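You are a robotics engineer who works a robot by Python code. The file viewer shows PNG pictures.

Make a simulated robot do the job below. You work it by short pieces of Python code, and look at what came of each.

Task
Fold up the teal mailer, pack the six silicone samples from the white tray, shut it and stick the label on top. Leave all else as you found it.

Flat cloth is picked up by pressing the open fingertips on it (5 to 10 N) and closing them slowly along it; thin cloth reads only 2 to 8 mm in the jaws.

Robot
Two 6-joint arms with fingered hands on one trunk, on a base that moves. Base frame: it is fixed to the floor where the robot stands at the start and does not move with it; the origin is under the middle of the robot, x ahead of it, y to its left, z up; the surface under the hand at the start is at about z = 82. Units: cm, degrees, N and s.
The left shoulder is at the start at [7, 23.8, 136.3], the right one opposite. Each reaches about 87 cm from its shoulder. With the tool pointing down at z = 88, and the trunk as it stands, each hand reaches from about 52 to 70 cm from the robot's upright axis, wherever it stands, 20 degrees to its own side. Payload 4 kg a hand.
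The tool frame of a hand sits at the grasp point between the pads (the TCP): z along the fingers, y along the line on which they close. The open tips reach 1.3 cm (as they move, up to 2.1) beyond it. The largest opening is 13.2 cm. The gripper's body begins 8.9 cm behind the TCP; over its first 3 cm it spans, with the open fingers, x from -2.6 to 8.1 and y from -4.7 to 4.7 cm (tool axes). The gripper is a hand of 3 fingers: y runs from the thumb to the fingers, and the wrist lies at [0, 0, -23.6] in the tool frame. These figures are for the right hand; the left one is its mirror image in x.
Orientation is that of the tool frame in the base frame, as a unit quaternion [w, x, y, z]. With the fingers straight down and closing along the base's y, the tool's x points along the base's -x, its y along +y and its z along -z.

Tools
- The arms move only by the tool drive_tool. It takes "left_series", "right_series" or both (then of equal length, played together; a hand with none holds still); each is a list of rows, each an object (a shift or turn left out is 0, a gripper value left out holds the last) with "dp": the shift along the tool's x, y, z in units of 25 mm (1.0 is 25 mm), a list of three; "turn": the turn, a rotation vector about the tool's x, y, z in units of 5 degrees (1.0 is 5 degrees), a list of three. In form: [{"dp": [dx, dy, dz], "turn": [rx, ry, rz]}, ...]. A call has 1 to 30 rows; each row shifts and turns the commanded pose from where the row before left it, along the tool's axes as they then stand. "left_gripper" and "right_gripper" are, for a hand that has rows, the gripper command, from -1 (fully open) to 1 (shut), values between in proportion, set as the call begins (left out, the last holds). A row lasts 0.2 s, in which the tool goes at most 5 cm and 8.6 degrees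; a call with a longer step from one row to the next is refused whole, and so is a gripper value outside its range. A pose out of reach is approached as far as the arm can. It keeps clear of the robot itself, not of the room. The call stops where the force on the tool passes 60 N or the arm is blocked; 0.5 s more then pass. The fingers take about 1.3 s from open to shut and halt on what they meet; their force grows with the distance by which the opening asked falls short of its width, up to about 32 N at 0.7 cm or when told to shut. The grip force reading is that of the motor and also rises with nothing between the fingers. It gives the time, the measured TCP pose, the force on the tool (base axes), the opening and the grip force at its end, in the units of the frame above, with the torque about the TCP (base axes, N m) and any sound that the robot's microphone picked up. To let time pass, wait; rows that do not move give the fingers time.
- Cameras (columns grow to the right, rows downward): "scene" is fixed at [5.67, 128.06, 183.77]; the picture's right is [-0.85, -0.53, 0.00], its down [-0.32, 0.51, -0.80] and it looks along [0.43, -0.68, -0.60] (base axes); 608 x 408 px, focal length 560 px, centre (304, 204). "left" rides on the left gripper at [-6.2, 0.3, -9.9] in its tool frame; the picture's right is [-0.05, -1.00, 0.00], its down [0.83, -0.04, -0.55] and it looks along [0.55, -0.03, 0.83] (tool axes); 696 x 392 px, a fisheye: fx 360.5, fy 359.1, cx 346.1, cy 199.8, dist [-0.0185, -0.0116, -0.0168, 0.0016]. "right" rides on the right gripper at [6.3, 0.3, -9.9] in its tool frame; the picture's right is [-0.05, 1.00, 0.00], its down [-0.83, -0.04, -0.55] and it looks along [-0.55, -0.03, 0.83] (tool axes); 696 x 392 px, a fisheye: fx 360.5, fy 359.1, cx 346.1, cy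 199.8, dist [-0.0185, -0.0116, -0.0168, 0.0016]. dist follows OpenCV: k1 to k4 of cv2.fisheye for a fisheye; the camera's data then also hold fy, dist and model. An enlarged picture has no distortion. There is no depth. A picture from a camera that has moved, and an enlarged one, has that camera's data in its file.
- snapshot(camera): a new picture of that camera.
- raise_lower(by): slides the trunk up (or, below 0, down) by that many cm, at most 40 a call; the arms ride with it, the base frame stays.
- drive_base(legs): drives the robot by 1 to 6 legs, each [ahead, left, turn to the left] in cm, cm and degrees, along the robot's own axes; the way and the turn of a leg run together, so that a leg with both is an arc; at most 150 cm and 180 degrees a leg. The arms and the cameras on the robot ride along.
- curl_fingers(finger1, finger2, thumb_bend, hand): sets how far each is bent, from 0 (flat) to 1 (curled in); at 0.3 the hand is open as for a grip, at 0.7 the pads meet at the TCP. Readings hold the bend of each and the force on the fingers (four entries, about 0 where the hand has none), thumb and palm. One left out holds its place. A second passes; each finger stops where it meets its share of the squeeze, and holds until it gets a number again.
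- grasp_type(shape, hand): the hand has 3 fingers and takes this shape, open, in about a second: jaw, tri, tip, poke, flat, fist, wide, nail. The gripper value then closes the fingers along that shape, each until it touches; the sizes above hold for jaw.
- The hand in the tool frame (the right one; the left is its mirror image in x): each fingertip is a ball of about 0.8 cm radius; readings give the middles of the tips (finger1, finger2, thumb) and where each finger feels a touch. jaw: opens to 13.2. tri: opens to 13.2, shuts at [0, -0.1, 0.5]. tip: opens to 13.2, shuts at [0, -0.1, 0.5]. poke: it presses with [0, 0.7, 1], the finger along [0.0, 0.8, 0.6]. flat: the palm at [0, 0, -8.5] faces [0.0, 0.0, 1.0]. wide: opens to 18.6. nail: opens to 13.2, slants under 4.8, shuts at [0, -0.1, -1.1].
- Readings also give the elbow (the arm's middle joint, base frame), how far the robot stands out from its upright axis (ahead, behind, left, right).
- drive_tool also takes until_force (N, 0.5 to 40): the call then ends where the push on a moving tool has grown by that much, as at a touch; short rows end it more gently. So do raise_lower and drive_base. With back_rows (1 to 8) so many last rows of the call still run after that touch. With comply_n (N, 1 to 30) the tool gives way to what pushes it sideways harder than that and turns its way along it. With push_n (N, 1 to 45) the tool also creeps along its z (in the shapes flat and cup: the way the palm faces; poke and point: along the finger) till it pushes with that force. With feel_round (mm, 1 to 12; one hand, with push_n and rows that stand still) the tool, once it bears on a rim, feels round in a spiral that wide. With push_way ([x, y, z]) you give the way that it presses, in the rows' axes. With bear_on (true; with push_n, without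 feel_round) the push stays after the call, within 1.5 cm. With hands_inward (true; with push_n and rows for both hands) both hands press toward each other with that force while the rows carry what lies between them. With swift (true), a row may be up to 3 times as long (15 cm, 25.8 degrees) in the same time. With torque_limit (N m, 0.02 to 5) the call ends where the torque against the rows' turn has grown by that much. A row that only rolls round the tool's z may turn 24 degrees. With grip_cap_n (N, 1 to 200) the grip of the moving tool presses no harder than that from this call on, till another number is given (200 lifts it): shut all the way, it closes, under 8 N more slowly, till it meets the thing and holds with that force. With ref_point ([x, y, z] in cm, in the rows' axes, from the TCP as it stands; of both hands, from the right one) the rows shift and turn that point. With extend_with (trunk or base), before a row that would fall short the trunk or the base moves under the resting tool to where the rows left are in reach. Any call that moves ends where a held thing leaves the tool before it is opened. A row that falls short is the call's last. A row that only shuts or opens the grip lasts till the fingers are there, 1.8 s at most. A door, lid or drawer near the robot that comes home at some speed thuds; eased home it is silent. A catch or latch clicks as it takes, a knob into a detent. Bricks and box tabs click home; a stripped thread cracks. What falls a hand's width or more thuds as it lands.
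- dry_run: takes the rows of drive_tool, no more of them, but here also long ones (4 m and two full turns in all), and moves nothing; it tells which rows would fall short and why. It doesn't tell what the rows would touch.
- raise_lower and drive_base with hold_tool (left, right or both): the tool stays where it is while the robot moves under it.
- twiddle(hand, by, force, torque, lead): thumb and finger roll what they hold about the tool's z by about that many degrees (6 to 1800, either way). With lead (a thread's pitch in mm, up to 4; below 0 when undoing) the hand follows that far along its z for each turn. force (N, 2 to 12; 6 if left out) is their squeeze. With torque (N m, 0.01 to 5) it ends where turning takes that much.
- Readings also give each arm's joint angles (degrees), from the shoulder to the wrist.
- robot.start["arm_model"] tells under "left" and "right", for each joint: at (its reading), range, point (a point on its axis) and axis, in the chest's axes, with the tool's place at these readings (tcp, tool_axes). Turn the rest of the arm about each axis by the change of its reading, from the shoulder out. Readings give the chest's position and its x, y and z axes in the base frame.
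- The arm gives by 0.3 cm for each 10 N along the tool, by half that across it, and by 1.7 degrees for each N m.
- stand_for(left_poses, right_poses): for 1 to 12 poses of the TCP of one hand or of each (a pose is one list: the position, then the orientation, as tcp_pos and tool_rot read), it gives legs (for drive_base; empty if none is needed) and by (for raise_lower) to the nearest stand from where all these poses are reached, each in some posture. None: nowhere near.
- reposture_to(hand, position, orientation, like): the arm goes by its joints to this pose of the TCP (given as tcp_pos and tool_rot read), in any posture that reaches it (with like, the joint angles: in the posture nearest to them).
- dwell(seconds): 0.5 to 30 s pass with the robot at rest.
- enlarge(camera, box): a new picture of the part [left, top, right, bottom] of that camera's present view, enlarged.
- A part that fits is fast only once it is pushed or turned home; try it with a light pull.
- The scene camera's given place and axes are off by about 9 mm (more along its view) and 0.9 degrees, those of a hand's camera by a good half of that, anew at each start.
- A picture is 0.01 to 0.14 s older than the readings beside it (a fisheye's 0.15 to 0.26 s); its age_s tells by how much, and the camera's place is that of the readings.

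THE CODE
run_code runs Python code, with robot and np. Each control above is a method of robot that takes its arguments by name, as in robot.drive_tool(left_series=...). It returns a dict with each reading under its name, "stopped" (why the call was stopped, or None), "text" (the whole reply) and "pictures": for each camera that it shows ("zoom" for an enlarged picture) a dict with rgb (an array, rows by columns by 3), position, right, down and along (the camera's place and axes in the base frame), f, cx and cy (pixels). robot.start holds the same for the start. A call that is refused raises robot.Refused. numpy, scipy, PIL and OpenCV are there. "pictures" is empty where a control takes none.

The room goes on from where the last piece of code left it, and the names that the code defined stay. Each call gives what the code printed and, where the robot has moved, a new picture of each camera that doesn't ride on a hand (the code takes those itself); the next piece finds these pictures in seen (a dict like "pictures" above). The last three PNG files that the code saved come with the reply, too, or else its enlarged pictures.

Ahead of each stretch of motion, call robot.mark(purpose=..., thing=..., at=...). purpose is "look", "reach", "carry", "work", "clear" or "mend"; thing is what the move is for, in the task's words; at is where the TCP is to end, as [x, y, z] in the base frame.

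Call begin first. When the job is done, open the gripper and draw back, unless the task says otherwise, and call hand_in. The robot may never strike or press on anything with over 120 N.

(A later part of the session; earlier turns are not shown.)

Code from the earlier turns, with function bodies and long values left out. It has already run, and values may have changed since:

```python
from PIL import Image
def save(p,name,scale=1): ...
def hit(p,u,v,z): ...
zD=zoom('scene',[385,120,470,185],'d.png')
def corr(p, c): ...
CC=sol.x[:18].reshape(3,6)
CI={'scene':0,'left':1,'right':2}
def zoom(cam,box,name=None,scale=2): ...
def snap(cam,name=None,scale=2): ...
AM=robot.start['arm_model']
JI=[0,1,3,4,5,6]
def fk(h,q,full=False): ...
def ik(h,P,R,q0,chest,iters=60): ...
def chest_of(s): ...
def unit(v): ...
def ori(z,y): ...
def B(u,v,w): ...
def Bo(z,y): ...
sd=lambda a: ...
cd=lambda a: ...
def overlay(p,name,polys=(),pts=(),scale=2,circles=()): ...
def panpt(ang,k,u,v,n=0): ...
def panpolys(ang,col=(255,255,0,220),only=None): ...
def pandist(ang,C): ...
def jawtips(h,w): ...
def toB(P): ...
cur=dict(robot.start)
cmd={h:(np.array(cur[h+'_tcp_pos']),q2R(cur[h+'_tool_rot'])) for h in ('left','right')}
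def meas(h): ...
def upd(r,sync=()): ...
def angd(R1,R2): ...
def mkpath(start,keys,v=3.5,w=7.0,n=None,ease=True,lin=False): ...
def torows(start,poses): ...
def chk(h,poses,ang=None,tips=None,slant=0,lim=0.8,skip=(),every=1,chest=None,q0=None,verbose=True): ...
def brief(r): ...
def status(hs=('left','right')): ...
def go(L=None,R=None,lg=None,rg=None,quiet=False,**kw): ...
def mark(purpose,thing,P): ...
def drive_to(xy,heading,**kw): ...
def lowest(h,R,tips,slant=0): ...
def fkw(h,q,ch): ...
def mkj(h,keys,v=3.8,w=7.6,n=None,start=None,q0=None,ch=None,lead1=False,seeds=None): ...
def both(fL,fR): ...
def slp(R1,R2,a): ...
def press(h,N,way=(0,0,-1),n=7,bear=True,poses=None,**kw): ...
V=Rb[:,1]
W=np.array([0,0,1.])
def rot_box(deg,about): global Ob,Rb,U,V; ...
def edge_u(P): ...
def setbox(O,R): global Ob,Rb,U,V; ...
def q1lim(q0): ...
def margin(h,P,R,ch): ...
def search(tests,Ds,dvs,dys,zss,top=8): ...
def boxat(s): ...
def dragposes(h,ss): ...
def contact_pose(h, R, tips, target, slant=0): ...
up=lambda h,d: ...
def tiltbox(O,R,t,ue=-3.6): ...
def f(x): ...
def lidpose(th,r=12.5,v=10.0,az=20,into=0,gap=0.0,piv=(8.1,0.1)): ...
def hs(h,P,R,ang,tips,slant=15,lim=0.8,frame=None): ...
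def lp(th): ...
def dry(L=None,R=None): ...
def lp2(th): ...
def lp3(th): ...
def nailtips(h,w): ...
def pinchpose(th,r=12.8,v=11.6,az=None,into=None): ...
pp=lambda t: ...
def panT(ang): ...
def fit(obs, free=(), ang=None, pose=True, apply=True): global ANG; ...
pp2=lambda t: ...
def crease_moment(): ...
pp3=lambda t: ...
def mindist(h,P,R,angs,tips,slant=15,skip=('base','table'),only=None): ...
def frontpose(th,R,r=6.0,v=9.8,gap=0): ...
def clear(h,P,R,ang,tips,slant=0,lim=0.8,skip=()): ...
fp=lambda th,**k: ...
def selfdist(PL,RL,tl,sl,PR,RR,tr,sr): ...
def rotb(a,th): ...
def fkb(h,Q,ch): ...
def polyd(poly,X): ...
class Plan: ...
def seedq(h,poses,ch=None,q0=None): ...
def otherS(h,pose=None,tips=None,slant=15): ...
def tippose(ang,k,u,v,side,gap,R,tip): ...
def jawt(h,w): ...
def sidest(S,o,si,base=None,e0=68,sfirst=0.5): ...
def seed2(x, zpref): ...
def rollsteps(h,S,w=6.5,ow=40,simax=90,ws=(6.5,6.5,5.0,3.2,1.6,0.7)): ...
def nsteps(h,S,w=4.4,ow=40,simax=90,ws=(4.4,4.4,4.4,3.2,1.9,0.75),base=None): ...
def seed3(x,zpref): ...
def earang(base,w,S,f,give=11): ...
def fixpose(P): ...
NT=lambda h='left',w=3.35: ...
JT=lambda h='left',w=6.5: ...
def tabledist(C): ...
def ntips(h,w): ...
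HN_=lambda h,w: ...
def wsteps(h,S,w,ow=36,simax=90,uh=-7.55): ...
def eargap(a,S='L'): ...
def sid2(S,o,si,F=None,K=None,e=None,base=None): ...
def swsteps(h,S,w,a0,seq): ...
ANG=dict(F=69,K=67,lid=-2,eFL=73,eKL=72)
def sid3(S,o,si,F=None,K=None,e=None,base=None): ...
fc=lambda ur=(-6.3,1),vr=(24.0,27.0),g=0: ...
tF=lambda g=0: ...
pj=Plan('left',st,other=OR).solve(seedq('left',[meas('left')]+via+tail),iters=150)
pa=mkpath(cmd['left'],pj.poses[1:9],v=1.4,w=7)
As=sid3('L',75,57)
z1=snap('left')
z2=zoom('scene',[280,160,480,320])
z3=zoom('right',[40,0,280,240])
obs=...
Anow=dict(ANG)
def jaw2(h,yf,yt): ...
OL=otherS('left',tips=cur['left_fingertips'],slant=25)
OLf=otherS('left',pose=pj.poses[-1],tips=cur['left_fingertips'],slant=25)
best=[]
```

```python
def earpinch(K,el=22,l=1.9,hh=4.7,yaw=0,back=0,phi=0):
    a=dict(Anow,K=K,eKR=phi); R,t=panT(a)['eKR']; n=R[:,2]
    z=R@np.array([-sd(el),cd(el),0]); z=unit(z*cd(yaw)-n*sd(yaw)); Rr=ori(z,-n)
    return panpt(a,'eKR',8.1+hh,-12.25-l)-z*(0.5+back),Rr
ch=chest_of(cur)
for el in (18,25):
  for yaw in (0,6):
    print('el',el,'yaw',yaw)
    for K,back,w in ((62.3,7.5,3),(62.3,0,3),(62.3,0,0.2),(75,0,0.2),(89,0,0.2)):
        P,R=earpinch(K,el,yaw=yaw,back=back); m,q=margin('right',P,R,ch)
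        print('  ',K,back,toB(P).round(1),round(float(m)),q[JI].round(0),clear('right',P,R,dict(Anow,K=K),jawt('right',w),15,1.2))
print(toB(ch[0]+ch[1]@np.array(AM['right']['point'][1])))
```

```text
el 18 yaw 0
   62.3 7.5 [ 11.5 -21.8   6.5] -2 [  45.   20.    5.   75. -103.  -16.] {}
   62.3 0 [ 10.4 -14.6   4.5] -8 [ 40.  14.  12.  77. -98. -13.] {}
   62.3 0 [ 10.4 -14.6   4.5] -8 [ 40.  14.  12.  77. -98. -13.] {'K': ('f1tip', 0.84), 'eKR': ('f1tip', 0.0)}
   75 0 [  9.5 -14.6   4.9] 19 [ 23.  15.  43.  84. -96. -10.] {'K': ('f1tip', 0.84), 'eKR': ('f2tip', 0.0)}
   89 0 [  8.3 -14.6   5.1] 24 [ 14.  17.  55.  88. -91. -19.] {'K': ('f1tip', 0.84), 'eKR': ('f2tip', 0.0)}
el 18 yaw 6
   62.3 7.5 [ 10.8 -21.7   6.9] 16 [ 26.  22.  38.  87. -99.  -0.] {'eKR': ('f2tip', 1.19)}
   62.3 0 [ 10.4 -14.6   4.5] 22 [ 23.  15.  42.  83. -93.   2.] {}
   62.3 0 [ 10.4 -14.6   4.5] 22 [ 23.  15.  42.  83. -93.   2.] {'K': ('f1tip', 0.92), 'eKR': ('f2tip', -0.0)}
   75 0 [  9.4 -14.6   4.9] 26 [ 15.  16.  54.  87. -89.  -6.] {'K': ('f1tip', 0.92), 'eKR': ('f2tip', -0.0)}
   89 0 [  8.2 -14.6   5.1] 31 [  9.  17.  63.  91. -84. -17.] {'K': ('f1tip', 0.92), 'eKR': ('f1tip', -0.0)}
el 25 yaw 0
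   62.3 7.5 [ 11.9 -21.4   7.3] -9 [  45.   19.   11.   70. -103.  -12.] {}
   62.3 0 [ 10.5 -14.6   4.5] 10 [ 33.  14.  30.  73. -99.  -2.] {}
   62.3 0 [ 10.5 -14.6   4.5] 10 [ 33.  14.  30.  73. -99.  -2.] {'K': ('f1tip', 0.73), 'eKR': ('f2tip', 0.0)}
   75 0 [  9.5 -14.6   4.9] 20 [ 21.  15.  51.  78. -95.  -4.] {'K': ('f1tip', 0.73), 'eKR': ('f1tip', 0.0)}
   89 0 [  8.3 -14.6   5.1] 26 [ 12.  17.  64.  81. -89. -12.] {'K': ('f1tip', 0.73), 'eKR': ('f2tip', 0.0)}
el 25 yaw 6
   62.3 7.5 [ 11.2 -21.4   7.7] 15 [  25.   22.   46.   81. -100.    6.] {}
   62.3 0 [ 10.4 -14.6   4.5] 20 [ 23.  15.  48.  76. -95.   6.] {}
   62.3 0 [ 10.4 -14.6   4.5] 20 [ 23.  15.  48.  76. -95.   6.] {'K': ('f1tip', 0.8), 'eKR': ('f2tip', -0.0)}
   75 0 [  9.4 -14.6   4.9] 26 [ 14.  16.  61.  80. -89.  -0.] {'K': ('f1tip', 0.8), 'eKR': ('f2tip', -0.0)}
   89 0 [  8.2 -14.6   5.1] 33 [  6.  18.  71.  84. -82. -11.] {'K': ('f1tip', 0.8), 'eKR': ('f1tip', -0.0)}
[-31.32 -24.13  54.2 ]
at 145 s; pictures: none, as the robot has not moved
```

```python
PR,RR=meas('right')
J=lambda w: dict(tips=jawt('right',w),slant=12)
pre=earpinch(62.3,25,yaw=6,back=7.6); pin=earpinch(62.3,25,yaw=6)
up=(PR+W*2.2-V*0.6,RR)
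st=[dict(ang=Anow,**J(0.6),pose=fixpose(up),m=0,lab='up')]+[dict(ang=Anow,**J(3),m=1.8,lab='free') for i in range(6)]+[dict(ang=Anow,**J(3),m=1.0,lab='free'),dict(ang=Anow,**J(3),pose=fixpose(pre),m=0,lab='pre')]
via=[(B(*x),slp(RR,pre[1],a)) for x,a in zip([(2.5,-8.5,6),(3,-12,6.8),(3.8,-15.5,7.3),(5,-19,7.6),(6.5,-21.5,7.8),(8.5,-23,7.9),(10.3,-22.8,7.9)],np.linspace(0.1,0.95,7))]
pr_=Plan('right',st,other=OL,wpos=0.12).solve(seedq('right',[up]+via+[pre]),iters=100); pr_.show(lim=1.8)
```

```text
0 up P [ 2.2 -5.3  4.7] z [ 0.08  0.71 -0.7 ] y [ 0.45 -0.65 -0.61] q [ -6.  -1.  99.  44. -86.  68.] uv [] v0.0 {}
1 free P [ 2.8 -8.5  5.7] z [ 0.07  0.75 -0.66] y [ 0.53 -0.59 -0.61] q [ -5.   7.  98.  55. -85.  63.] uv [] v0.0 {}
2 free P [  3.4 -11.6   6.6] z [ 0.06  0.78 -0.62] y [ 0.6  -0.52 -0.6 ] q [ -3.  14.  95.  65. -85.  57.] uv [] v0.0 {}
3 free P [  4.2 -14.7   7.4] z [ 0.04  0.82 -0.58] y [ 0.67 -0.45 -0.59] q [ -1.  20.  90.  74. -85.  49.] uv [] v0.0 {}
4 free P [  5.2 -17.5   7.9] z [ 0.    0.85 -0.53] y [ 0.74 -0.36 -0.57] q [  3.  23.  83.  82. -88.  40.] uv [] v0.0 {}
5 free P [  6.4 -20.    8.3] z [-0.04  0.87 -0.48] y [ 0.79 -0.27 -0.55] q [  8.  25.  75.  86. -92.  31.] uv [] v0.0 {}
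6 free P [  7.7 -21.6   8.5] z [-0.07  0.89 -0.45] y [ 0.83 -0.19 -0.52] q [ 13.  25.  65.  86. -97.  22.] uv [] v0.0 {'eKR': ('f2tip', 1.8)}
7 free P [  9.5 -21.9   8.1] z [-0.09  0.9  -0.43] y [ 0.87 -0.13 -0.47] q [ 20.  24.  55.  84. -99.  13.] uv [] v0.0 {'eKR': ('f2tip', 1.0)}
8 pre P [ 11.2 -21.5   7.7] z [-0.1   0.9  -0.42] y [ 0.9  -0.09 -0.42] q [  26.   22.   46.   81. -100.    6.] uv [] v0.0 {'eKR': ('f2tip', 1.4)}
cost 1.94 viol 0.00 path 22 cm 44 deg
at 145 s; pictures: none, as the robot has not moved
```

```python
cmd['right']=(PR-W*1.3,RR)
pa=[(PR-W*0.5,RR),(PR+W*0.8,RR)]; pa+=mkpath(pa[-1],pr_.poses[:5],v=3.2,w=7)
assert dry(R=pa)
mark('reach','back wall of the teal mailer',pin[0])
r=go(R=pa); assert not r['stopped']
cmd['right']=meas('right')
pb=mkpath(cmd['right'],pr_.poses[5:],v=2.2,w=7); assert dry(R=pb)
r=go(R=pb,rg=0.55); status(('left',)); print(cur['right_fingertips'])
PR,RR=meas('right')
z1=snap('right'); overlay(z1,'a.png',panpolys(Anow),scale=2,circles=[(PR+RR@np.array(t),0.8) for t in cur['right_fingertips']])
z2=zoom('scene',[280,160,480,320]); overlay(z2,'b.png',panpolys(Anow),scale=2)
```

```text
t 147.6 stopped: None
right B [  5.16 -17.84   8.07] err [-0.06 -0.3   0.14] 0.65 F [-0.13  0.59 -0.4 ] w 0.61 ff [0.0, 0.0, 0.0, 0.0, 0.0, 0.0] q [  1.4  24.4  85.1  82.4 -87.9  40.6]
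   | left_touch: [[-1.61, 4.01, 0.96], -, -] | right joints allow a turn about the tool's z of: [130.0, -210.0]
t 149.2 stopped: None
right B [ 11.12 -21.3    7.5 ] err [-0.09  0.15 -0.22] 0.48 F [-0.22  0.06  0.4 ] w 2.98 ff [0.1, 0.0, 0.0, 0.0, 0.1, 0.0] q [  23.3   22.3   49.7   82.  -100.     7.2]
   | left_touch: [[-1.54, 4.11, 0.94], -, -] | right joints allow a turn about the tool's z of: [160.0, -180.0]
t 149.2 stopped: None
left B [-8.83 11.89  8.3 ] err [ 0.24 -0.13 -0.12] 0.58 F [ 0.69 -0.36  0.3 ] w 6.45 ff [0.4, 0.1, 0.0, 0.0, 0.0, 0.0] q [-39.2  16.2 112.5  92.1 -49.9 -54.1]
   | left_touch: [[-1.54, 4.11, 0.94], -, -] | right joints allow a turn about the tool's z of: [160.0, -180.0]
[[1.22, 2.31, 0.49], [-1.2, 2.38, 0.41], [-0.06, -2.42, 0.42]]
at 149 s; pictures: scene, a.png, b.png
```

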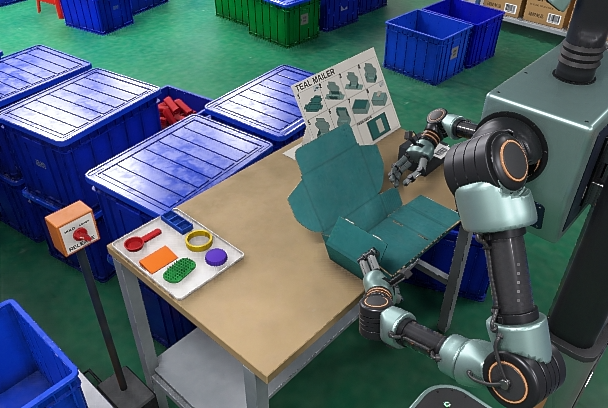

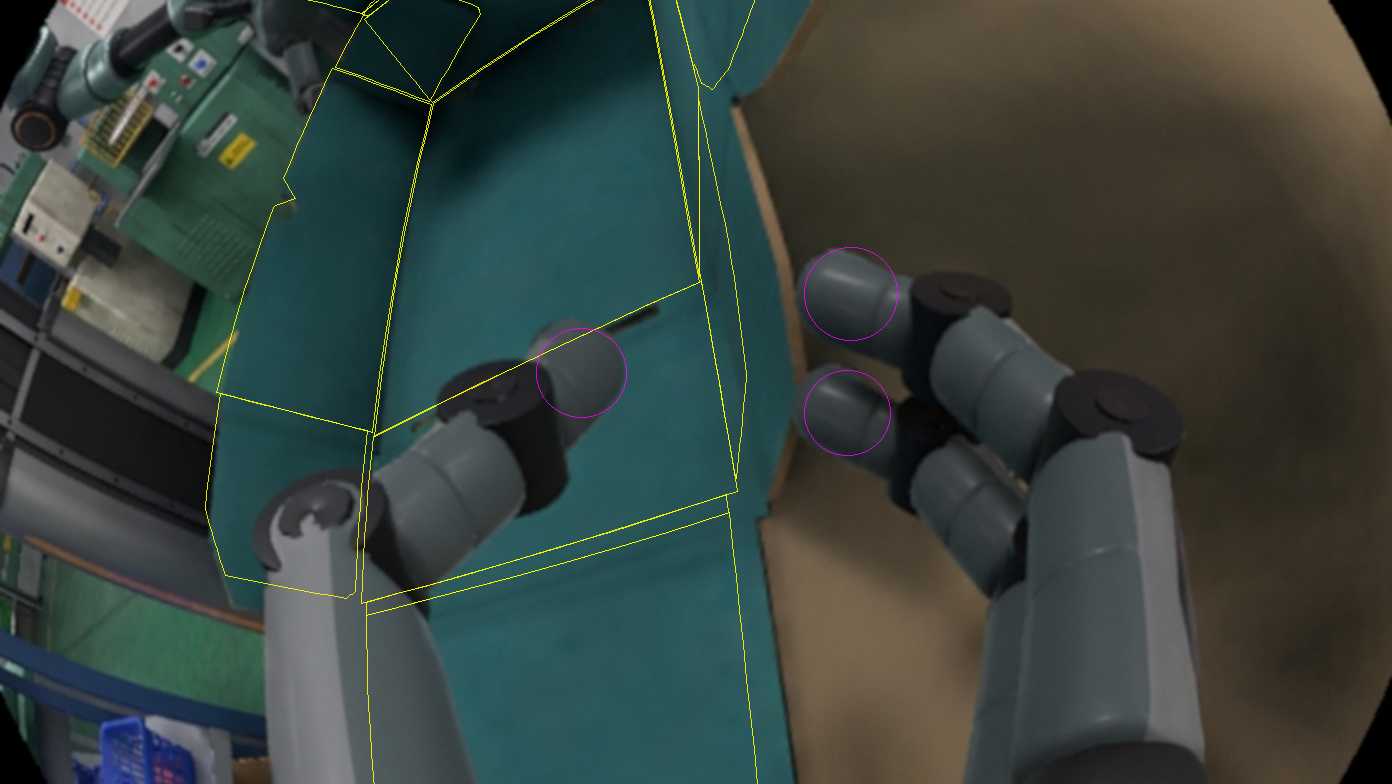

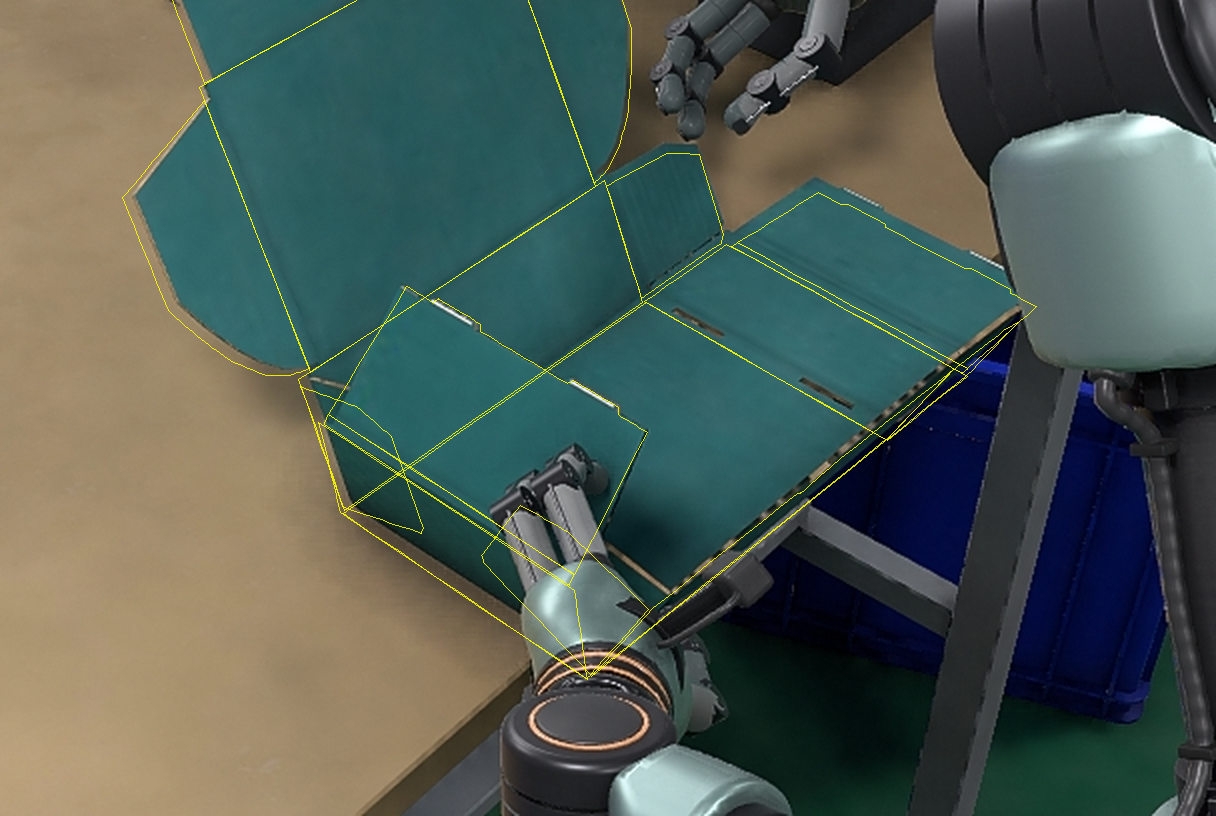

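```python
obs=[(z2,816,177,2,'iR',7.5,-28,0),(z2,697,145,2,'eKR',13.8,-19.95,0),(z2,133,196,2,'flL',28.5,18.1,0),(z2,311,378,2,'K',15.65,12.25,0),(z2,352,505,2,'base',8.1,12.45,0),(z2,648,432,2,'iL',-7.5,28,0),(z2,671,592,2,'F',-15.5,12.25,0),(z2,1017,310,2,'eFR',-13.8,-19.95,0),
(z1,768,516,2,'oR',8.2,-20.05,0),(z1,738,106,2,'K',15.65,-12.25,0),(z1,231,606,2,'eFR',-13.8,-19.95,0)]
a=fit(obs,free=('F','K','oL','sL','lid'),ang=Anow); Anow=dict(ANG)
overlay(z1,'a.png',panpolys(Anow),scale=2); overlay(z2,'b.png',panpolys(Anow),scale=2)
zl=snap('left'); overlay(zl,'c.png',panpolys(Anow),scale=2)
PL,RL=meas('left'); T=panT(Anow)
for k,t in (('iL',0),('iL',1),('F',2)): print(k,T[k][0].T@(PL+RL@np.array(cur['left_fingertips'][t])-T[k][1]))
for t in range(3): print(T['eKR'][0].T@(PR+RR@np.array(cur['right_fingertips'][t])-T['eKR'][1]))
```

```text
dpose [ 0.24 -1.07  1.29] {'F': 66.9, 'K': 60.3, 'oL': 68.5, 'sL': 50.6, 'lid': -1.2} res [0.18 0.09 0.11 0.34 0.19 0.   0.07 0.4  0.11 0.32 0.06]
iL [-6.5  24.93 -1.02]
iL [-5.41 22.86 -1.16]
F [-14.34  12.59  -1.1 ]
[ 16.67 -19.8   -0.63]
[ 14.5  -20.88  -0.73]
[ 15.2  -19.83   4.04]
at 149 s; pictures: a.png, b.png, c.png
```

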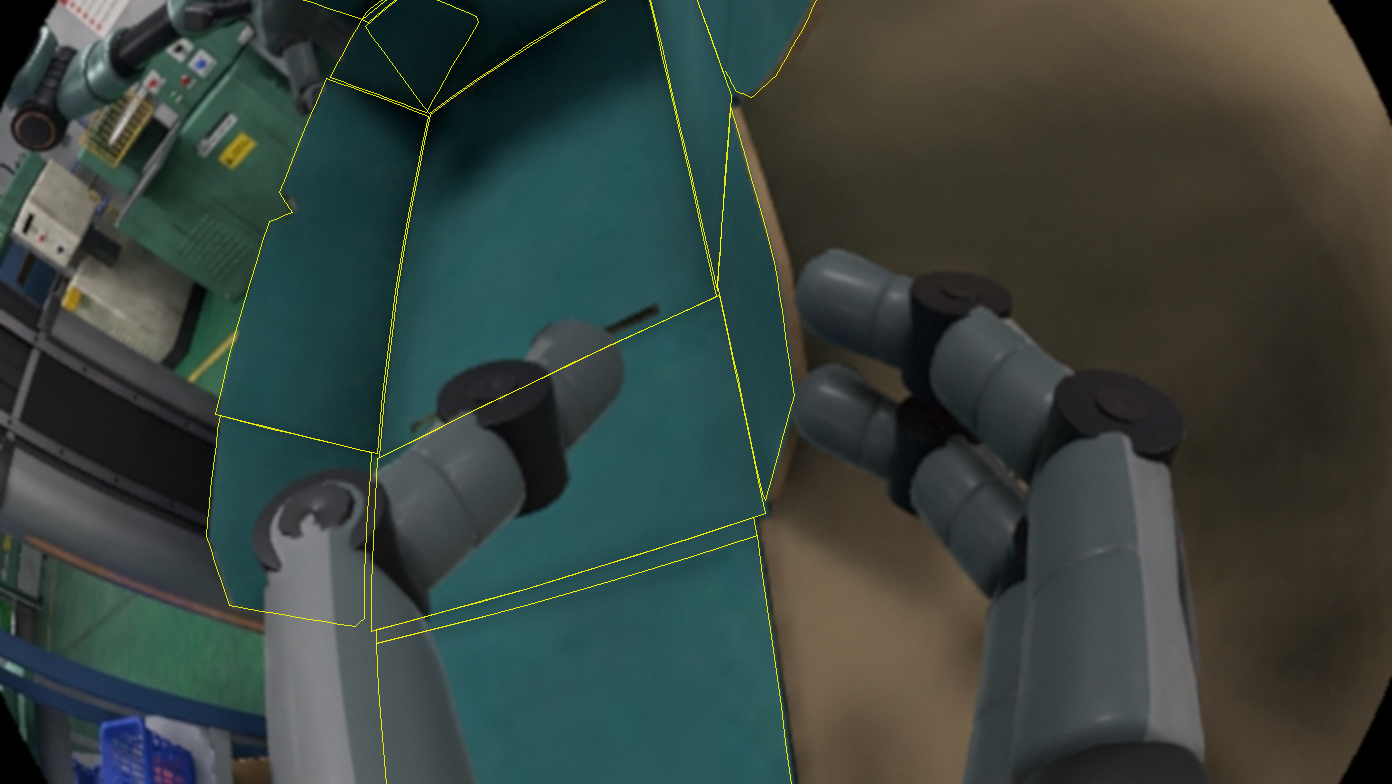

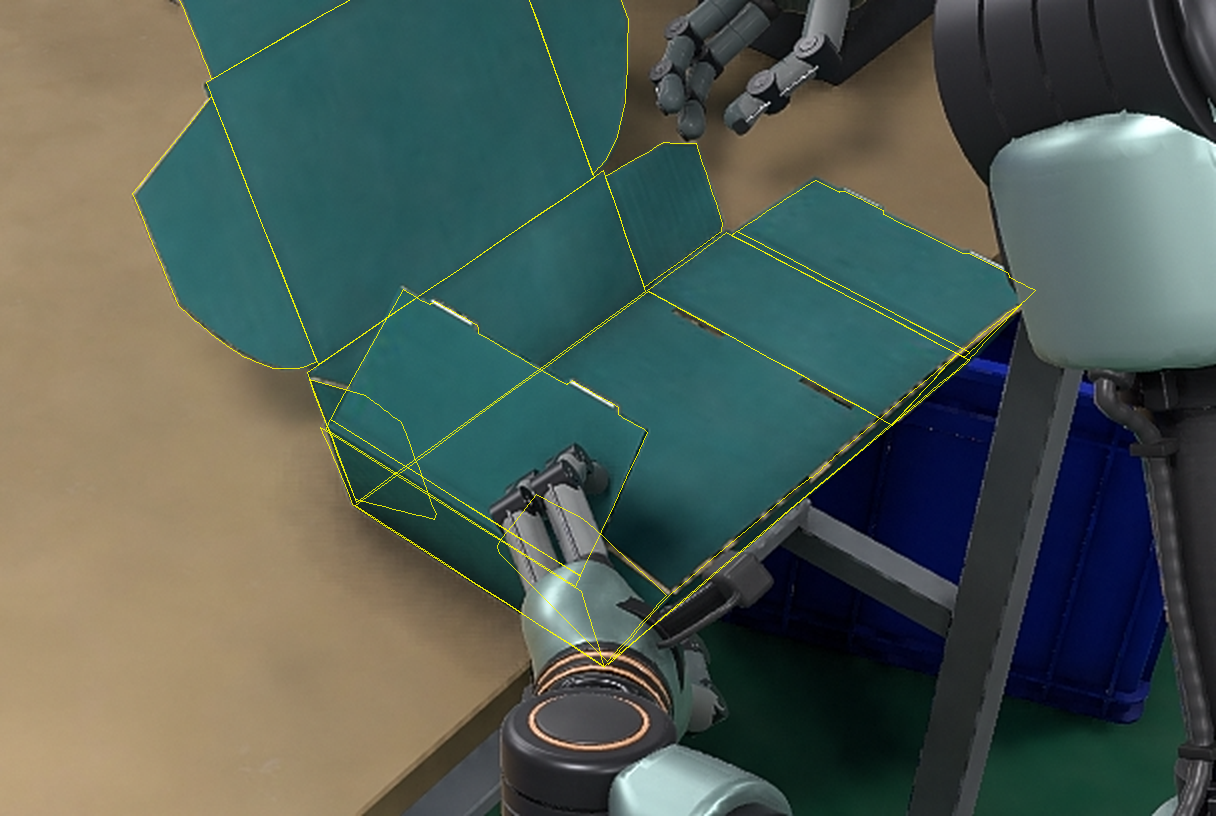

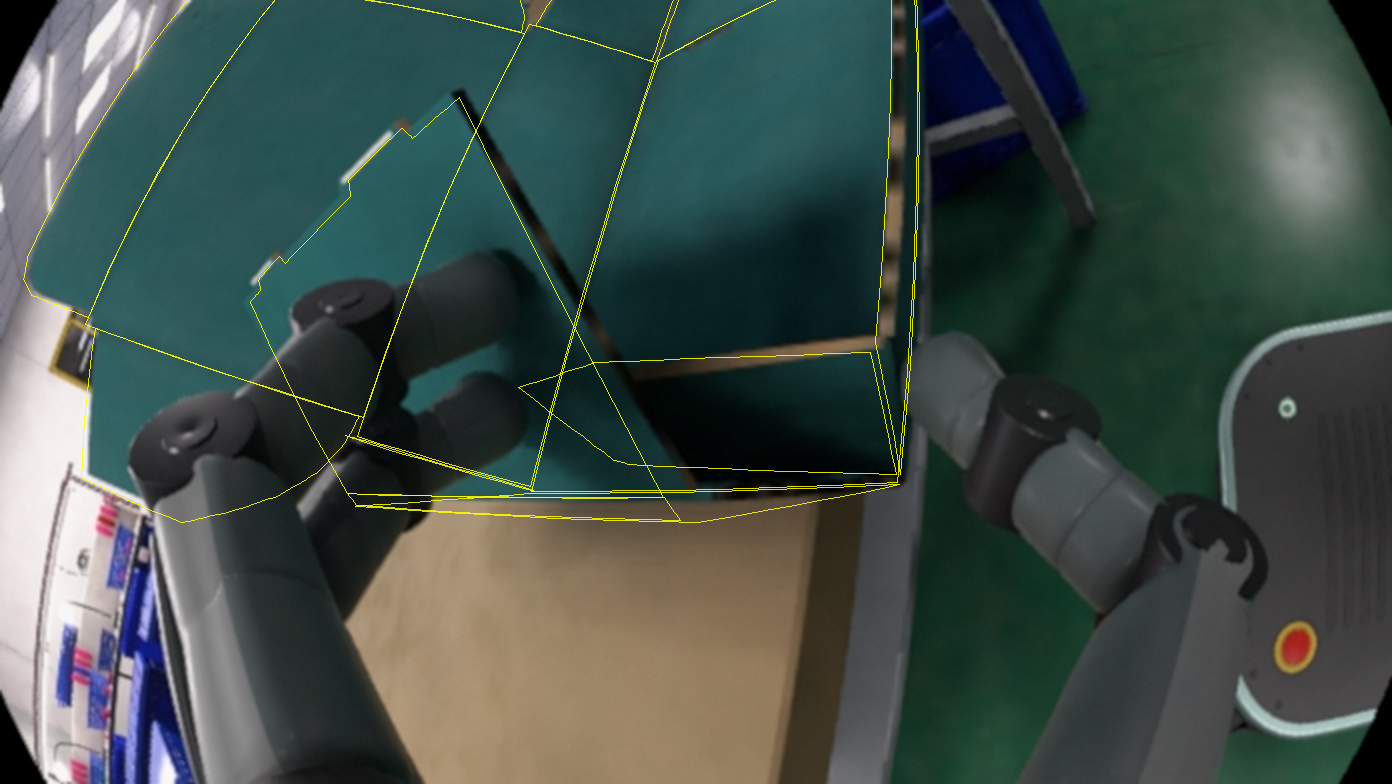

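```python
pre=earpinch(60.3,25,yaw=7,back=6.9); pin=earpinch(60.3,25,yaw=7,l=2.0)
cmd['right']=meas('right')
tR=[[1.2,2.33,0.47],[-1.2,2.35,0.45],[0,-2.42,0.42]]
pa=mkpath(cmd['right'],[pre,earpinch(60.3,25,yaw=7,back=4.5),pin],v=1.8,w=6)
chk('right',pa,Anow,tR,15,lim=1.2)
assert dry(R=pa)
r=go(R=pa); PR,RR=meas('right'); T=panT(Anow)
for t in range(3): print(T['eKR'][0].T@(PR+RR@np.array(cur['right_fingertips'][t])-T['eKR'][1]))
z1=snap('right'); overlay(z1,'a.png',panpolys(Anow),scale=2,circles=[(PR+RR@np.array(t),0.8) for t in cur['right_fingertips']])
z2=zoom('scene',[350,150,450,250]); overlay(z2,'b.png',panpolys(Anow),scale=2)
```

```text
r 0 [ 11.2 -20.8   7.4] q [  28.   21.   42.   79. -101.    5.]   {}
r 1 [ 11.2 -19.8   6.9] q [  28.   20.   42.   78. -100.    5.]   {'eKR': ('f2tip', 0.85)}
r 2 [ 11. -18.   6.] q [ 27.  18.  43.  77. -99.   5.]   {'eKR': ('f2tip', 0.96)}
r 3 [ 10.8 -16.4   5.3] q [ 26.  17.  43.  76. -97.   5.]   {'eKR': ('f1tip', 1.16)}
r 4 [ 10.6 -15.2   4.7] q [ 26.  16.  43.  75. -96.   5.]   {}
r 5 [ 10.6 -14.7   4.4] q [ 26.  15.  43.  75. -96.   5.]   {}
right min margin 14.2
t 151.0 stopped: None
right B [ 10.65 -14.71   4.46] err [ 0.09 -0.01  0.01] 0.5 F [ 0.18  0.65 -0.8 ] w 2.98 ff [0.0, 0.0, 0.0, 0.1, 0.0, 0.0] q [ 24.6  15.5  45.4  76.1 -95.9   5.4]
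   | left_touch: [[-1.68, 4.09, 0.87], -, -] | right joints allow a turn about the tool's z of: [160.0, -170.0]
[ 14.1  -14.01  -2.35]
[ 11.94 -15.1   -2.42]
[ 12.7  -14.09   2.35]
at 151 s; pictures: scene, a.png, b.png
```

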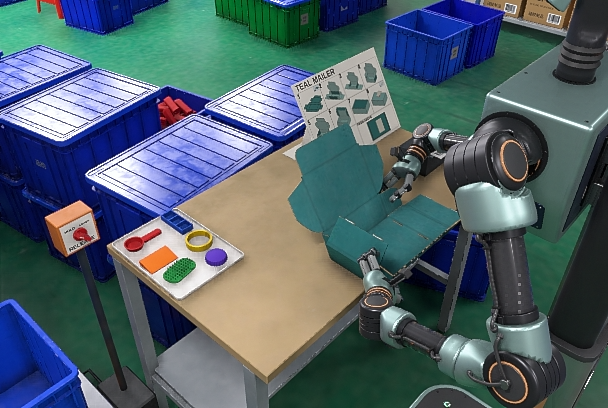

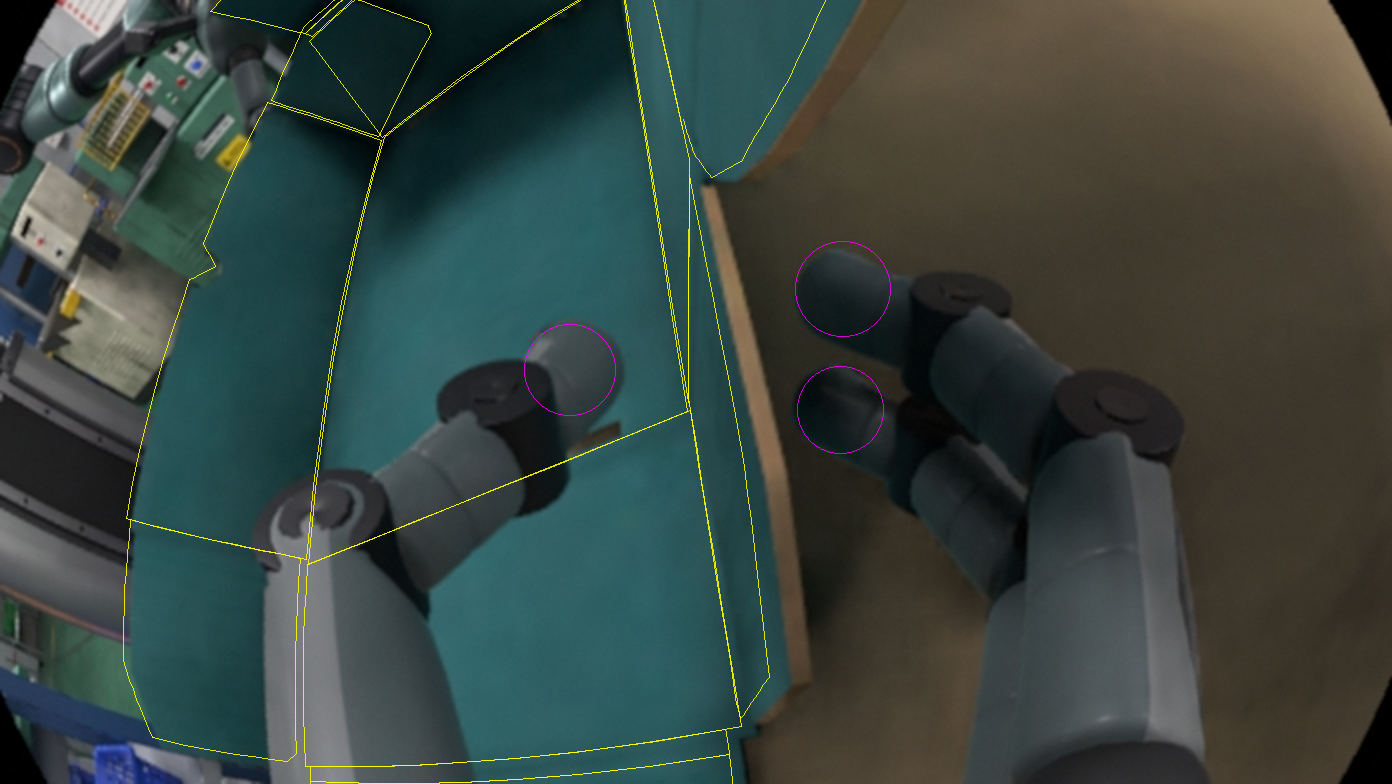

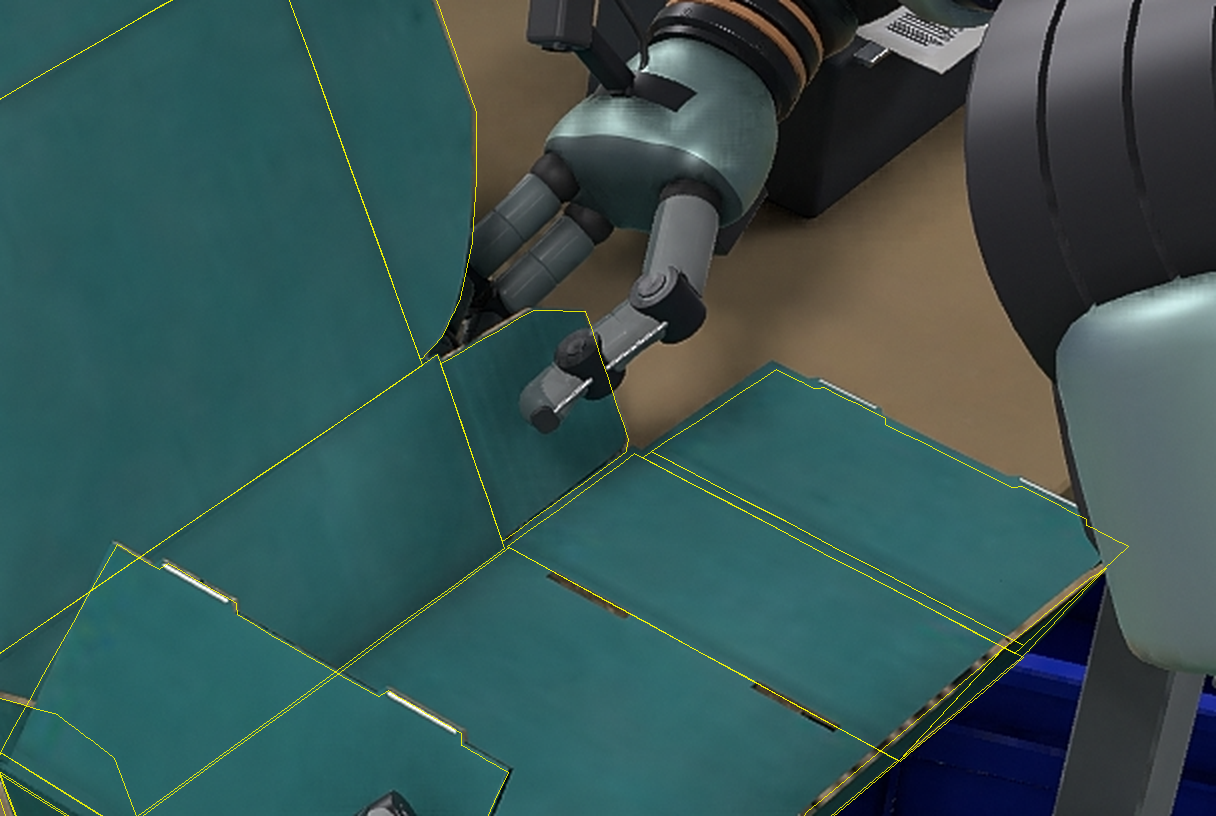

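```python
zd=zoom('scene',[385,105,485,185],'a.png')
P,R,pts=fkb('right',np.array([cur['right_joint angles']])[:,JI],chest_of(cur)); print('wrist',pts[4][0],'elbow',pts[2][0])
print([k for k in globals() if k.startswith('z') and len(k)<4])
save(zD,'b.png',2) if 'zD' in globals() else None
zs=corr(robot.start['pictures']['scene'],CC[CI['scene']]); im=Image.fromarray(zs['rgb']).crop((385,105,485,185)).resize((1200,960),Image.BICUBIC); im.save('c.png')
```

```text
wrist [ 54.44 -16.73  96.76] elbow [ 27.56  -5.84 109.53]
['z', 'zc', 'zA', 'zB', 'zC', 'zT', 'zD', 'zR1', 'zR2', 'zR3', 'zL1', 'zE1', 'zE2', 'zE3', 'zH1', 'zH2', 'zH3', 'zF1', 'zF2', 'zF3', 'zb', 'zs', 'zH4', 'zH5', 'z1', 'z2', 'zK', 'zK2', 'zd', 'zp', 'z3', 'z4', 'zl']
at 151 s; pictures: a.png, b.png, c.png
```

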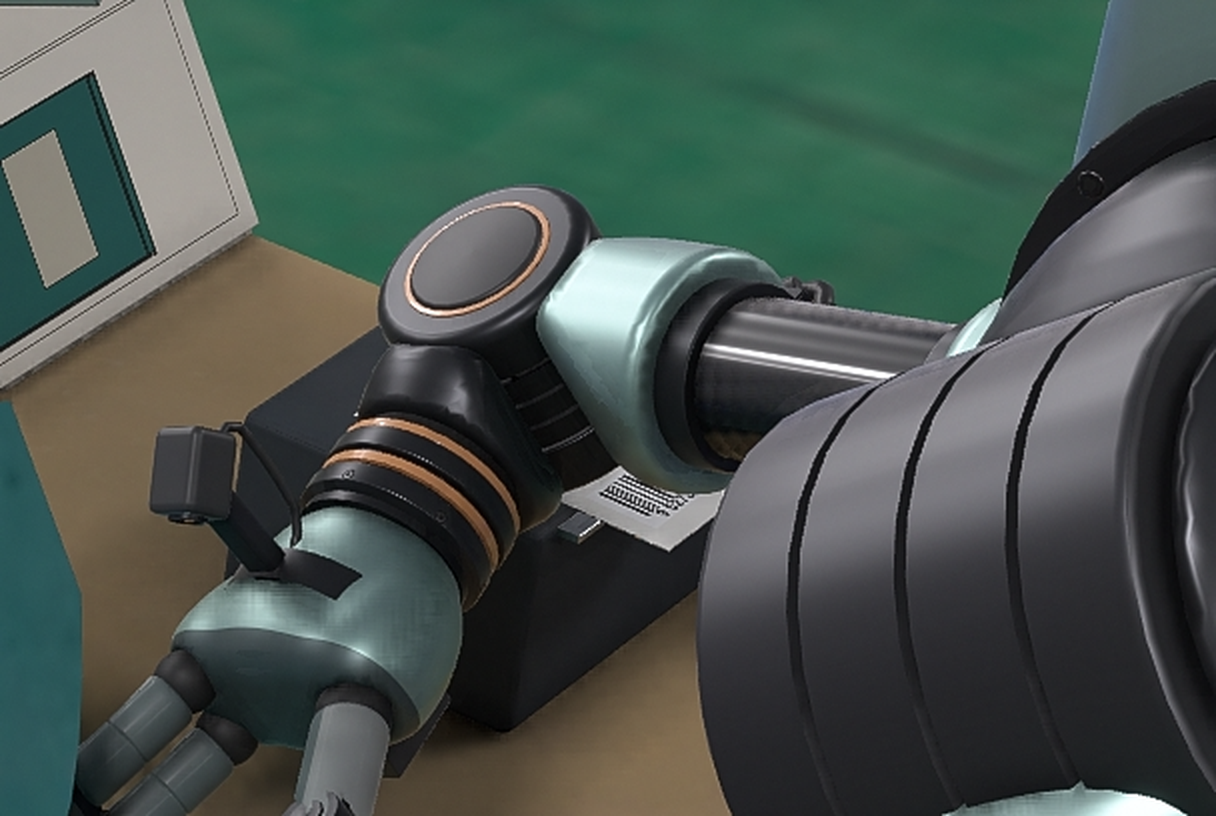

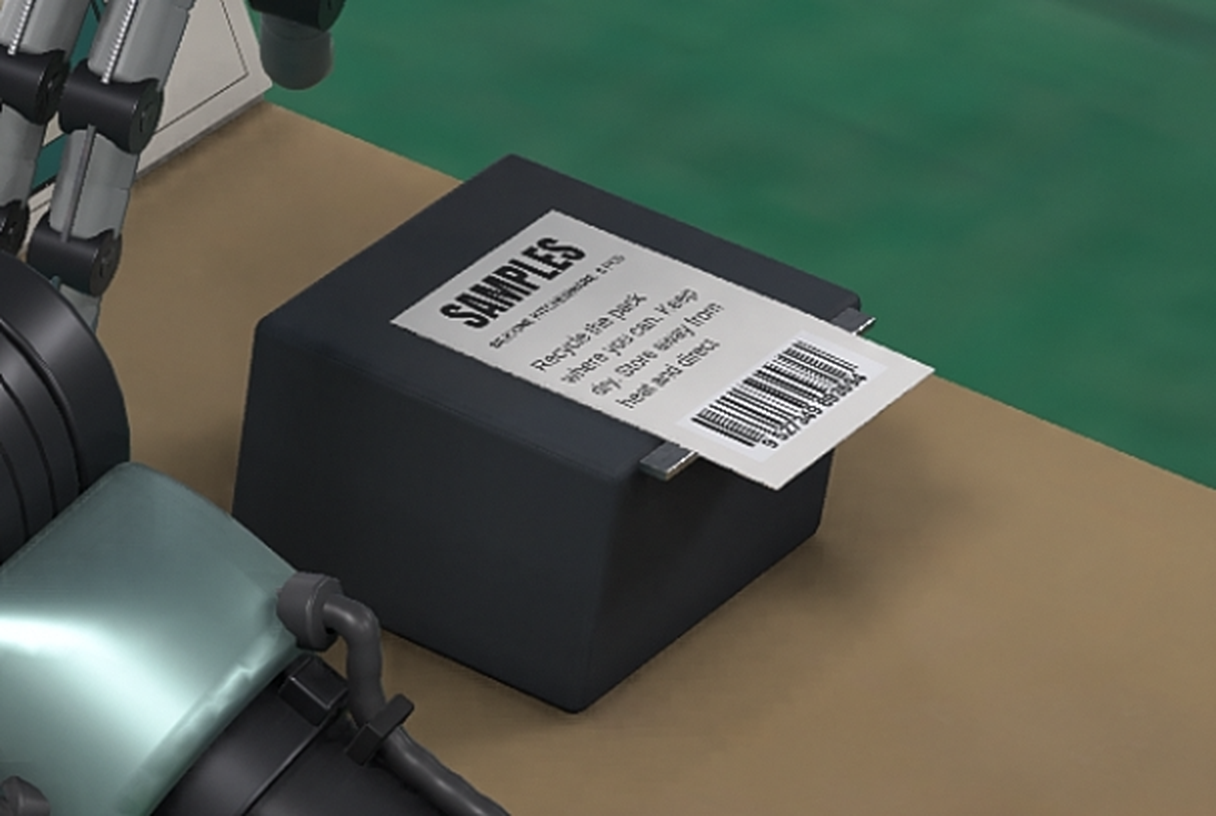

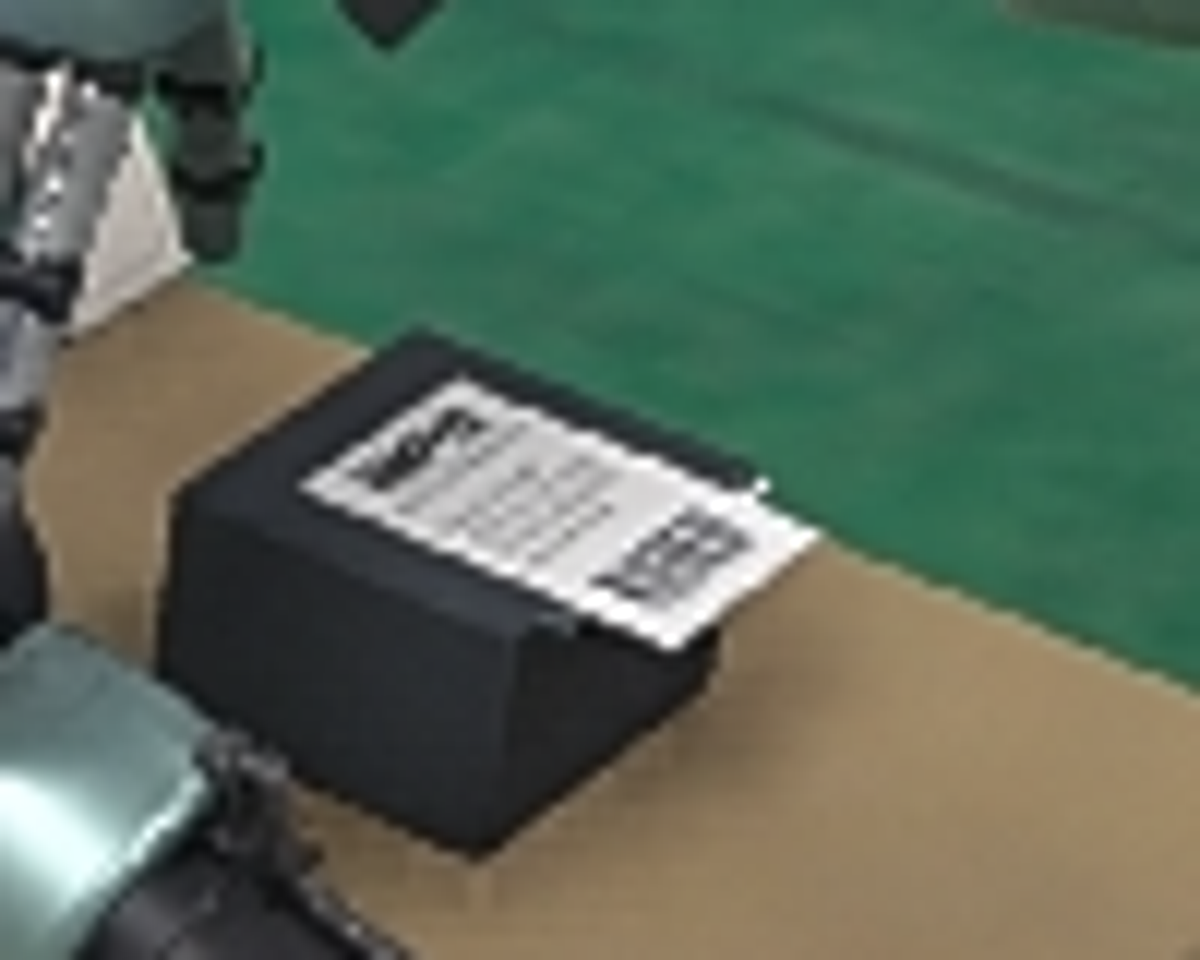

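```python
for n,(u,v) in dict(bNL=(577,714),bNR=(822,527),bFL=(232,516)).items(): print(n,hit(zD,u/2,v/2,82.1))
for n,(u,v) in dict(tFL=(256,320),tFR=(513,152),tNL=(620,478),tNR=(860,298),lFL=(391,322),lFR=(554,210),lNR=(934,370),lNL=(778,489),barL=(666,476),barR=(877,319)).items(): print(n,hit(zD,u/2,v/2,89.55))
def wristpts(h,P,R,q0=None,ch=None):
    ch=ch or chest_of(cur); q,e,m=ik(h,P,R,cur[h+'_joint angles'] if q0 is None else q0,ch)
    _,_,js=fk(h,q,'J'); c=ch[0]+ch[1]@js[5][0]; ax=ch[1]@js[5][1]; fa=ch[1]@js[4][1]
    return c,ax,fa,q
c,ax,fa,q=wristpts('right',*meas('right')); print(c,ax,fa)
e1=unit(np.cross(ax,W)); e2=np.cross(ax,e1)
rings=[([c+ax*s+3.35*(cd(t)*e1+sd(t)*e2) for t in range(0,361,30)],(255,255,0,255)) for s in (-5.5,5.5)]
overlay(zd,'a.png',rings,scale=2)
```

```text
bNL [ 52.62 -19.21  82.1 ]
bNR [ 50.54 -31.02  82.1 ]
bFL [ 64.08 -23.1   82.1 ]
tFL [ 63.23 -20.95  89.55]
tFR [ 61.05 -32.62  89.55]
tNL [ 52.34 -18.82  89.55]
tNR [ 50.43 -30.35  89.55]
lFL [ 60.24 -22.72  89.55]
lFR [ 58.91 -30.33  89.55]
lNR [ 47.54 -27.95  89.55]
lNL [ 48.82 -20.44  89.55]
barL [ 51.41 -19.52  89.55]
barR [ 49.68 -29.58  89.55]
[ 54.83 -16.63  96.48] [-0.45 -0.35 -0.82] [ 0.88 -0.33 -0.34]
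at 151 s; pictures: a.png
```

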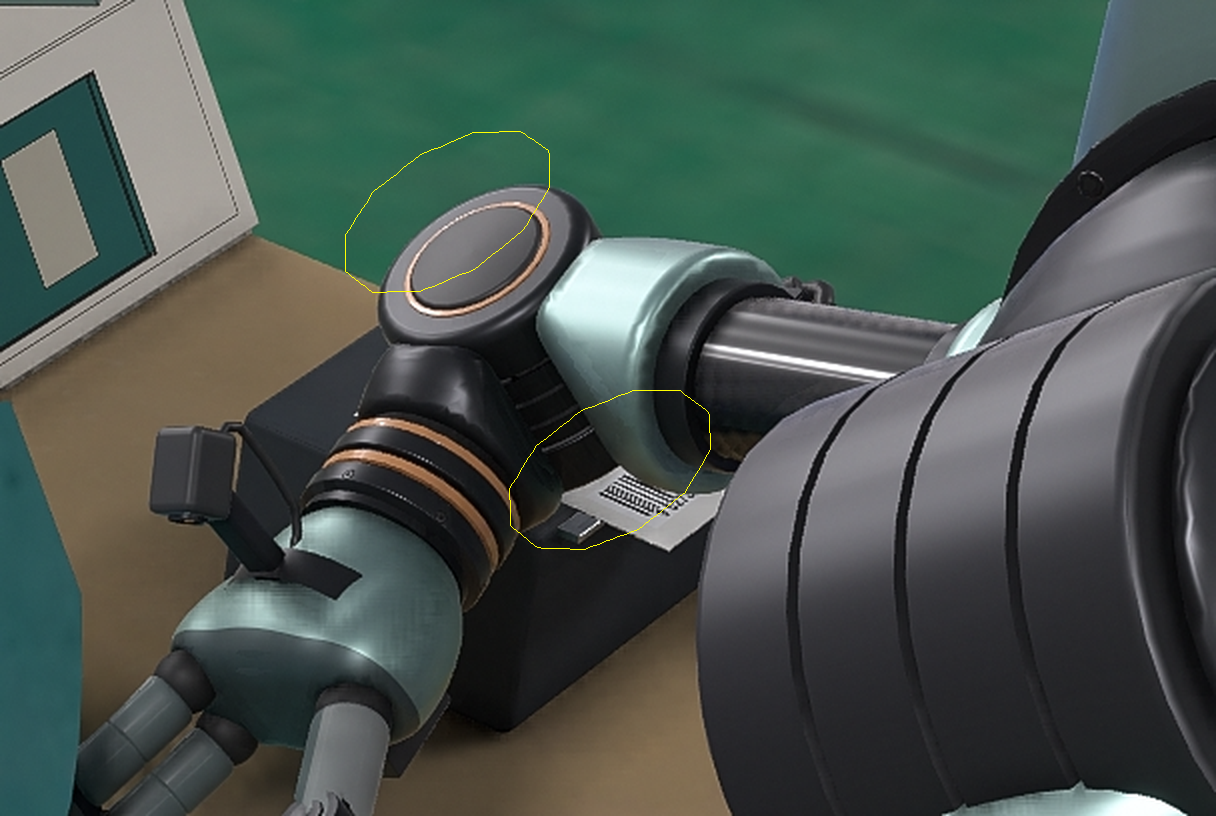

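```python
def quadpts(c,z,n=6):
    c=np.array(c,float); return [[*(c[0]*(1-a)*(1-b)+c[1]*a*(1-b)+c[2]*a*b+c[3]*(1-a)*b),z] for a in np.linspace(0,1,n) for b in np.linspace(0,1,n)]
dc=[(52.6,-19.1),(50.5,-30.8),(61.4,-32.7),(63.5,-21.0)]; lc=[(60.2,-22.7),(58.9,-30.3),(47.5,-27.95),(48.8,-20.4)]
DISP=np.array([p+[0.3] for p in quadpts(dc,89.3)+quadpts(dc,86,4)+quadpts(dc,83,4)+quadpts(lc,89.4)])
Ks=[62,66,71,76,80.5,84,86.3,87,87,87,87]
pa=[earpinch(k,25,yaw=7,l=2.0) for k in Ks]; assert dry(R=pa)
r=go(R=[cmd['right']],rg=1.0)
mark('work','back wall of the teal mailer',pa[-1][0])
pw_=[round(float(x),4) for x in pa[6][1].T@(-W)]
r=go(R=pa,push_n=13,push_way=pw_,bear_on=True); status(('left',))
As=dict(Anow,K=87)
z1=snap('right'); overlay(z1,'a.png',panpolys(As),scale=2)
z2=zoom('scene',[280,160,480,320]); overlay(z2,'b.png',panpolys(As),scale=2)
zl=snap('left'); overlay(zl,'c.png',panpolys(As),scale=2)
```

```text
t 152.8 stopped: None
right B [ 10.69 -14.73   4.45] err [ 0.12 -0.03  0.  ] 0.62 F [ 0.23 -0.16 -0.4 ] w 0.01 ff [15.4, 15.7, 0.0, 0.0, 30.8, 0.1] q [ 24.6  15.5  45.4  76.1 -95.9   5.4]
   | left_mean force: [0.21, 0.55, 0.38] | left_touch: [[-1.59, 4.13, 0.97], -, -] | right_mean force: [0.11, -0.03, 0.1] | right_touch: [[1.23, 0.17, 0.4], [-1.12, 0.22, 0.43], [-0.04, -0.13, 0.37]] | right joints allow a turn about the tool's z of: [160.0, -170.0]
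t 155.5 stopped: None
right B [  8.22 -14.77   4.92] err [-0.18 -0.07 -0.18] 1.01 F [ 2.47 -1.77 12.9 ] w 0.01 ff [17.0, 15.9, 0.0, 0.0, 32.5, 0.0] q [  7.6  18.7  68.5  85.4 -83.4 -11.7]
   | left_mean force: [0.12, 0.46, 0.15] | left_touch: [[-1.63, 3.87, 0.9], -, -] | right_mean force: [2.21, -1.78, 12.51] | right_still pressing with: 13 | right_touch: [[1.24, 0.4, 0.41], [-1.08, 0.17, 0.35], [0.09, -0.01, 0.44]] | right joints allow a turn about the tool's z of: [180.0, -160.0]
t 155.5 stopped: None
left B [-8.94 13.17  8.32] err [ 0.08 -0.12 -0.1 ] 0.52 F [0.09 1.14 0.1 ] w 6.42 ff [0.6, 0.1, 0.0, 0.0, 0.1, 0.0] q [-39.1  16.1 112.5  92.  -50.  -53.9]
   | left_mean force: [0.12, 0.46, 0.15] | left_touch: [[-1.63, 3.87, 0.9], -, -] | right_mean force: [2.21, -1.78, 12.51] | right_still pressing with: 13 | right_touch: [[1.24, 0.4, 0.41], [-1.08, 0.17, 0.35], [0.09, -0.01, 0.44]] | right joints allow a turn about the tool's z of: [180.0, -160.0]
at 156 s; pictures: scene, a.png, b.png, c.png
```

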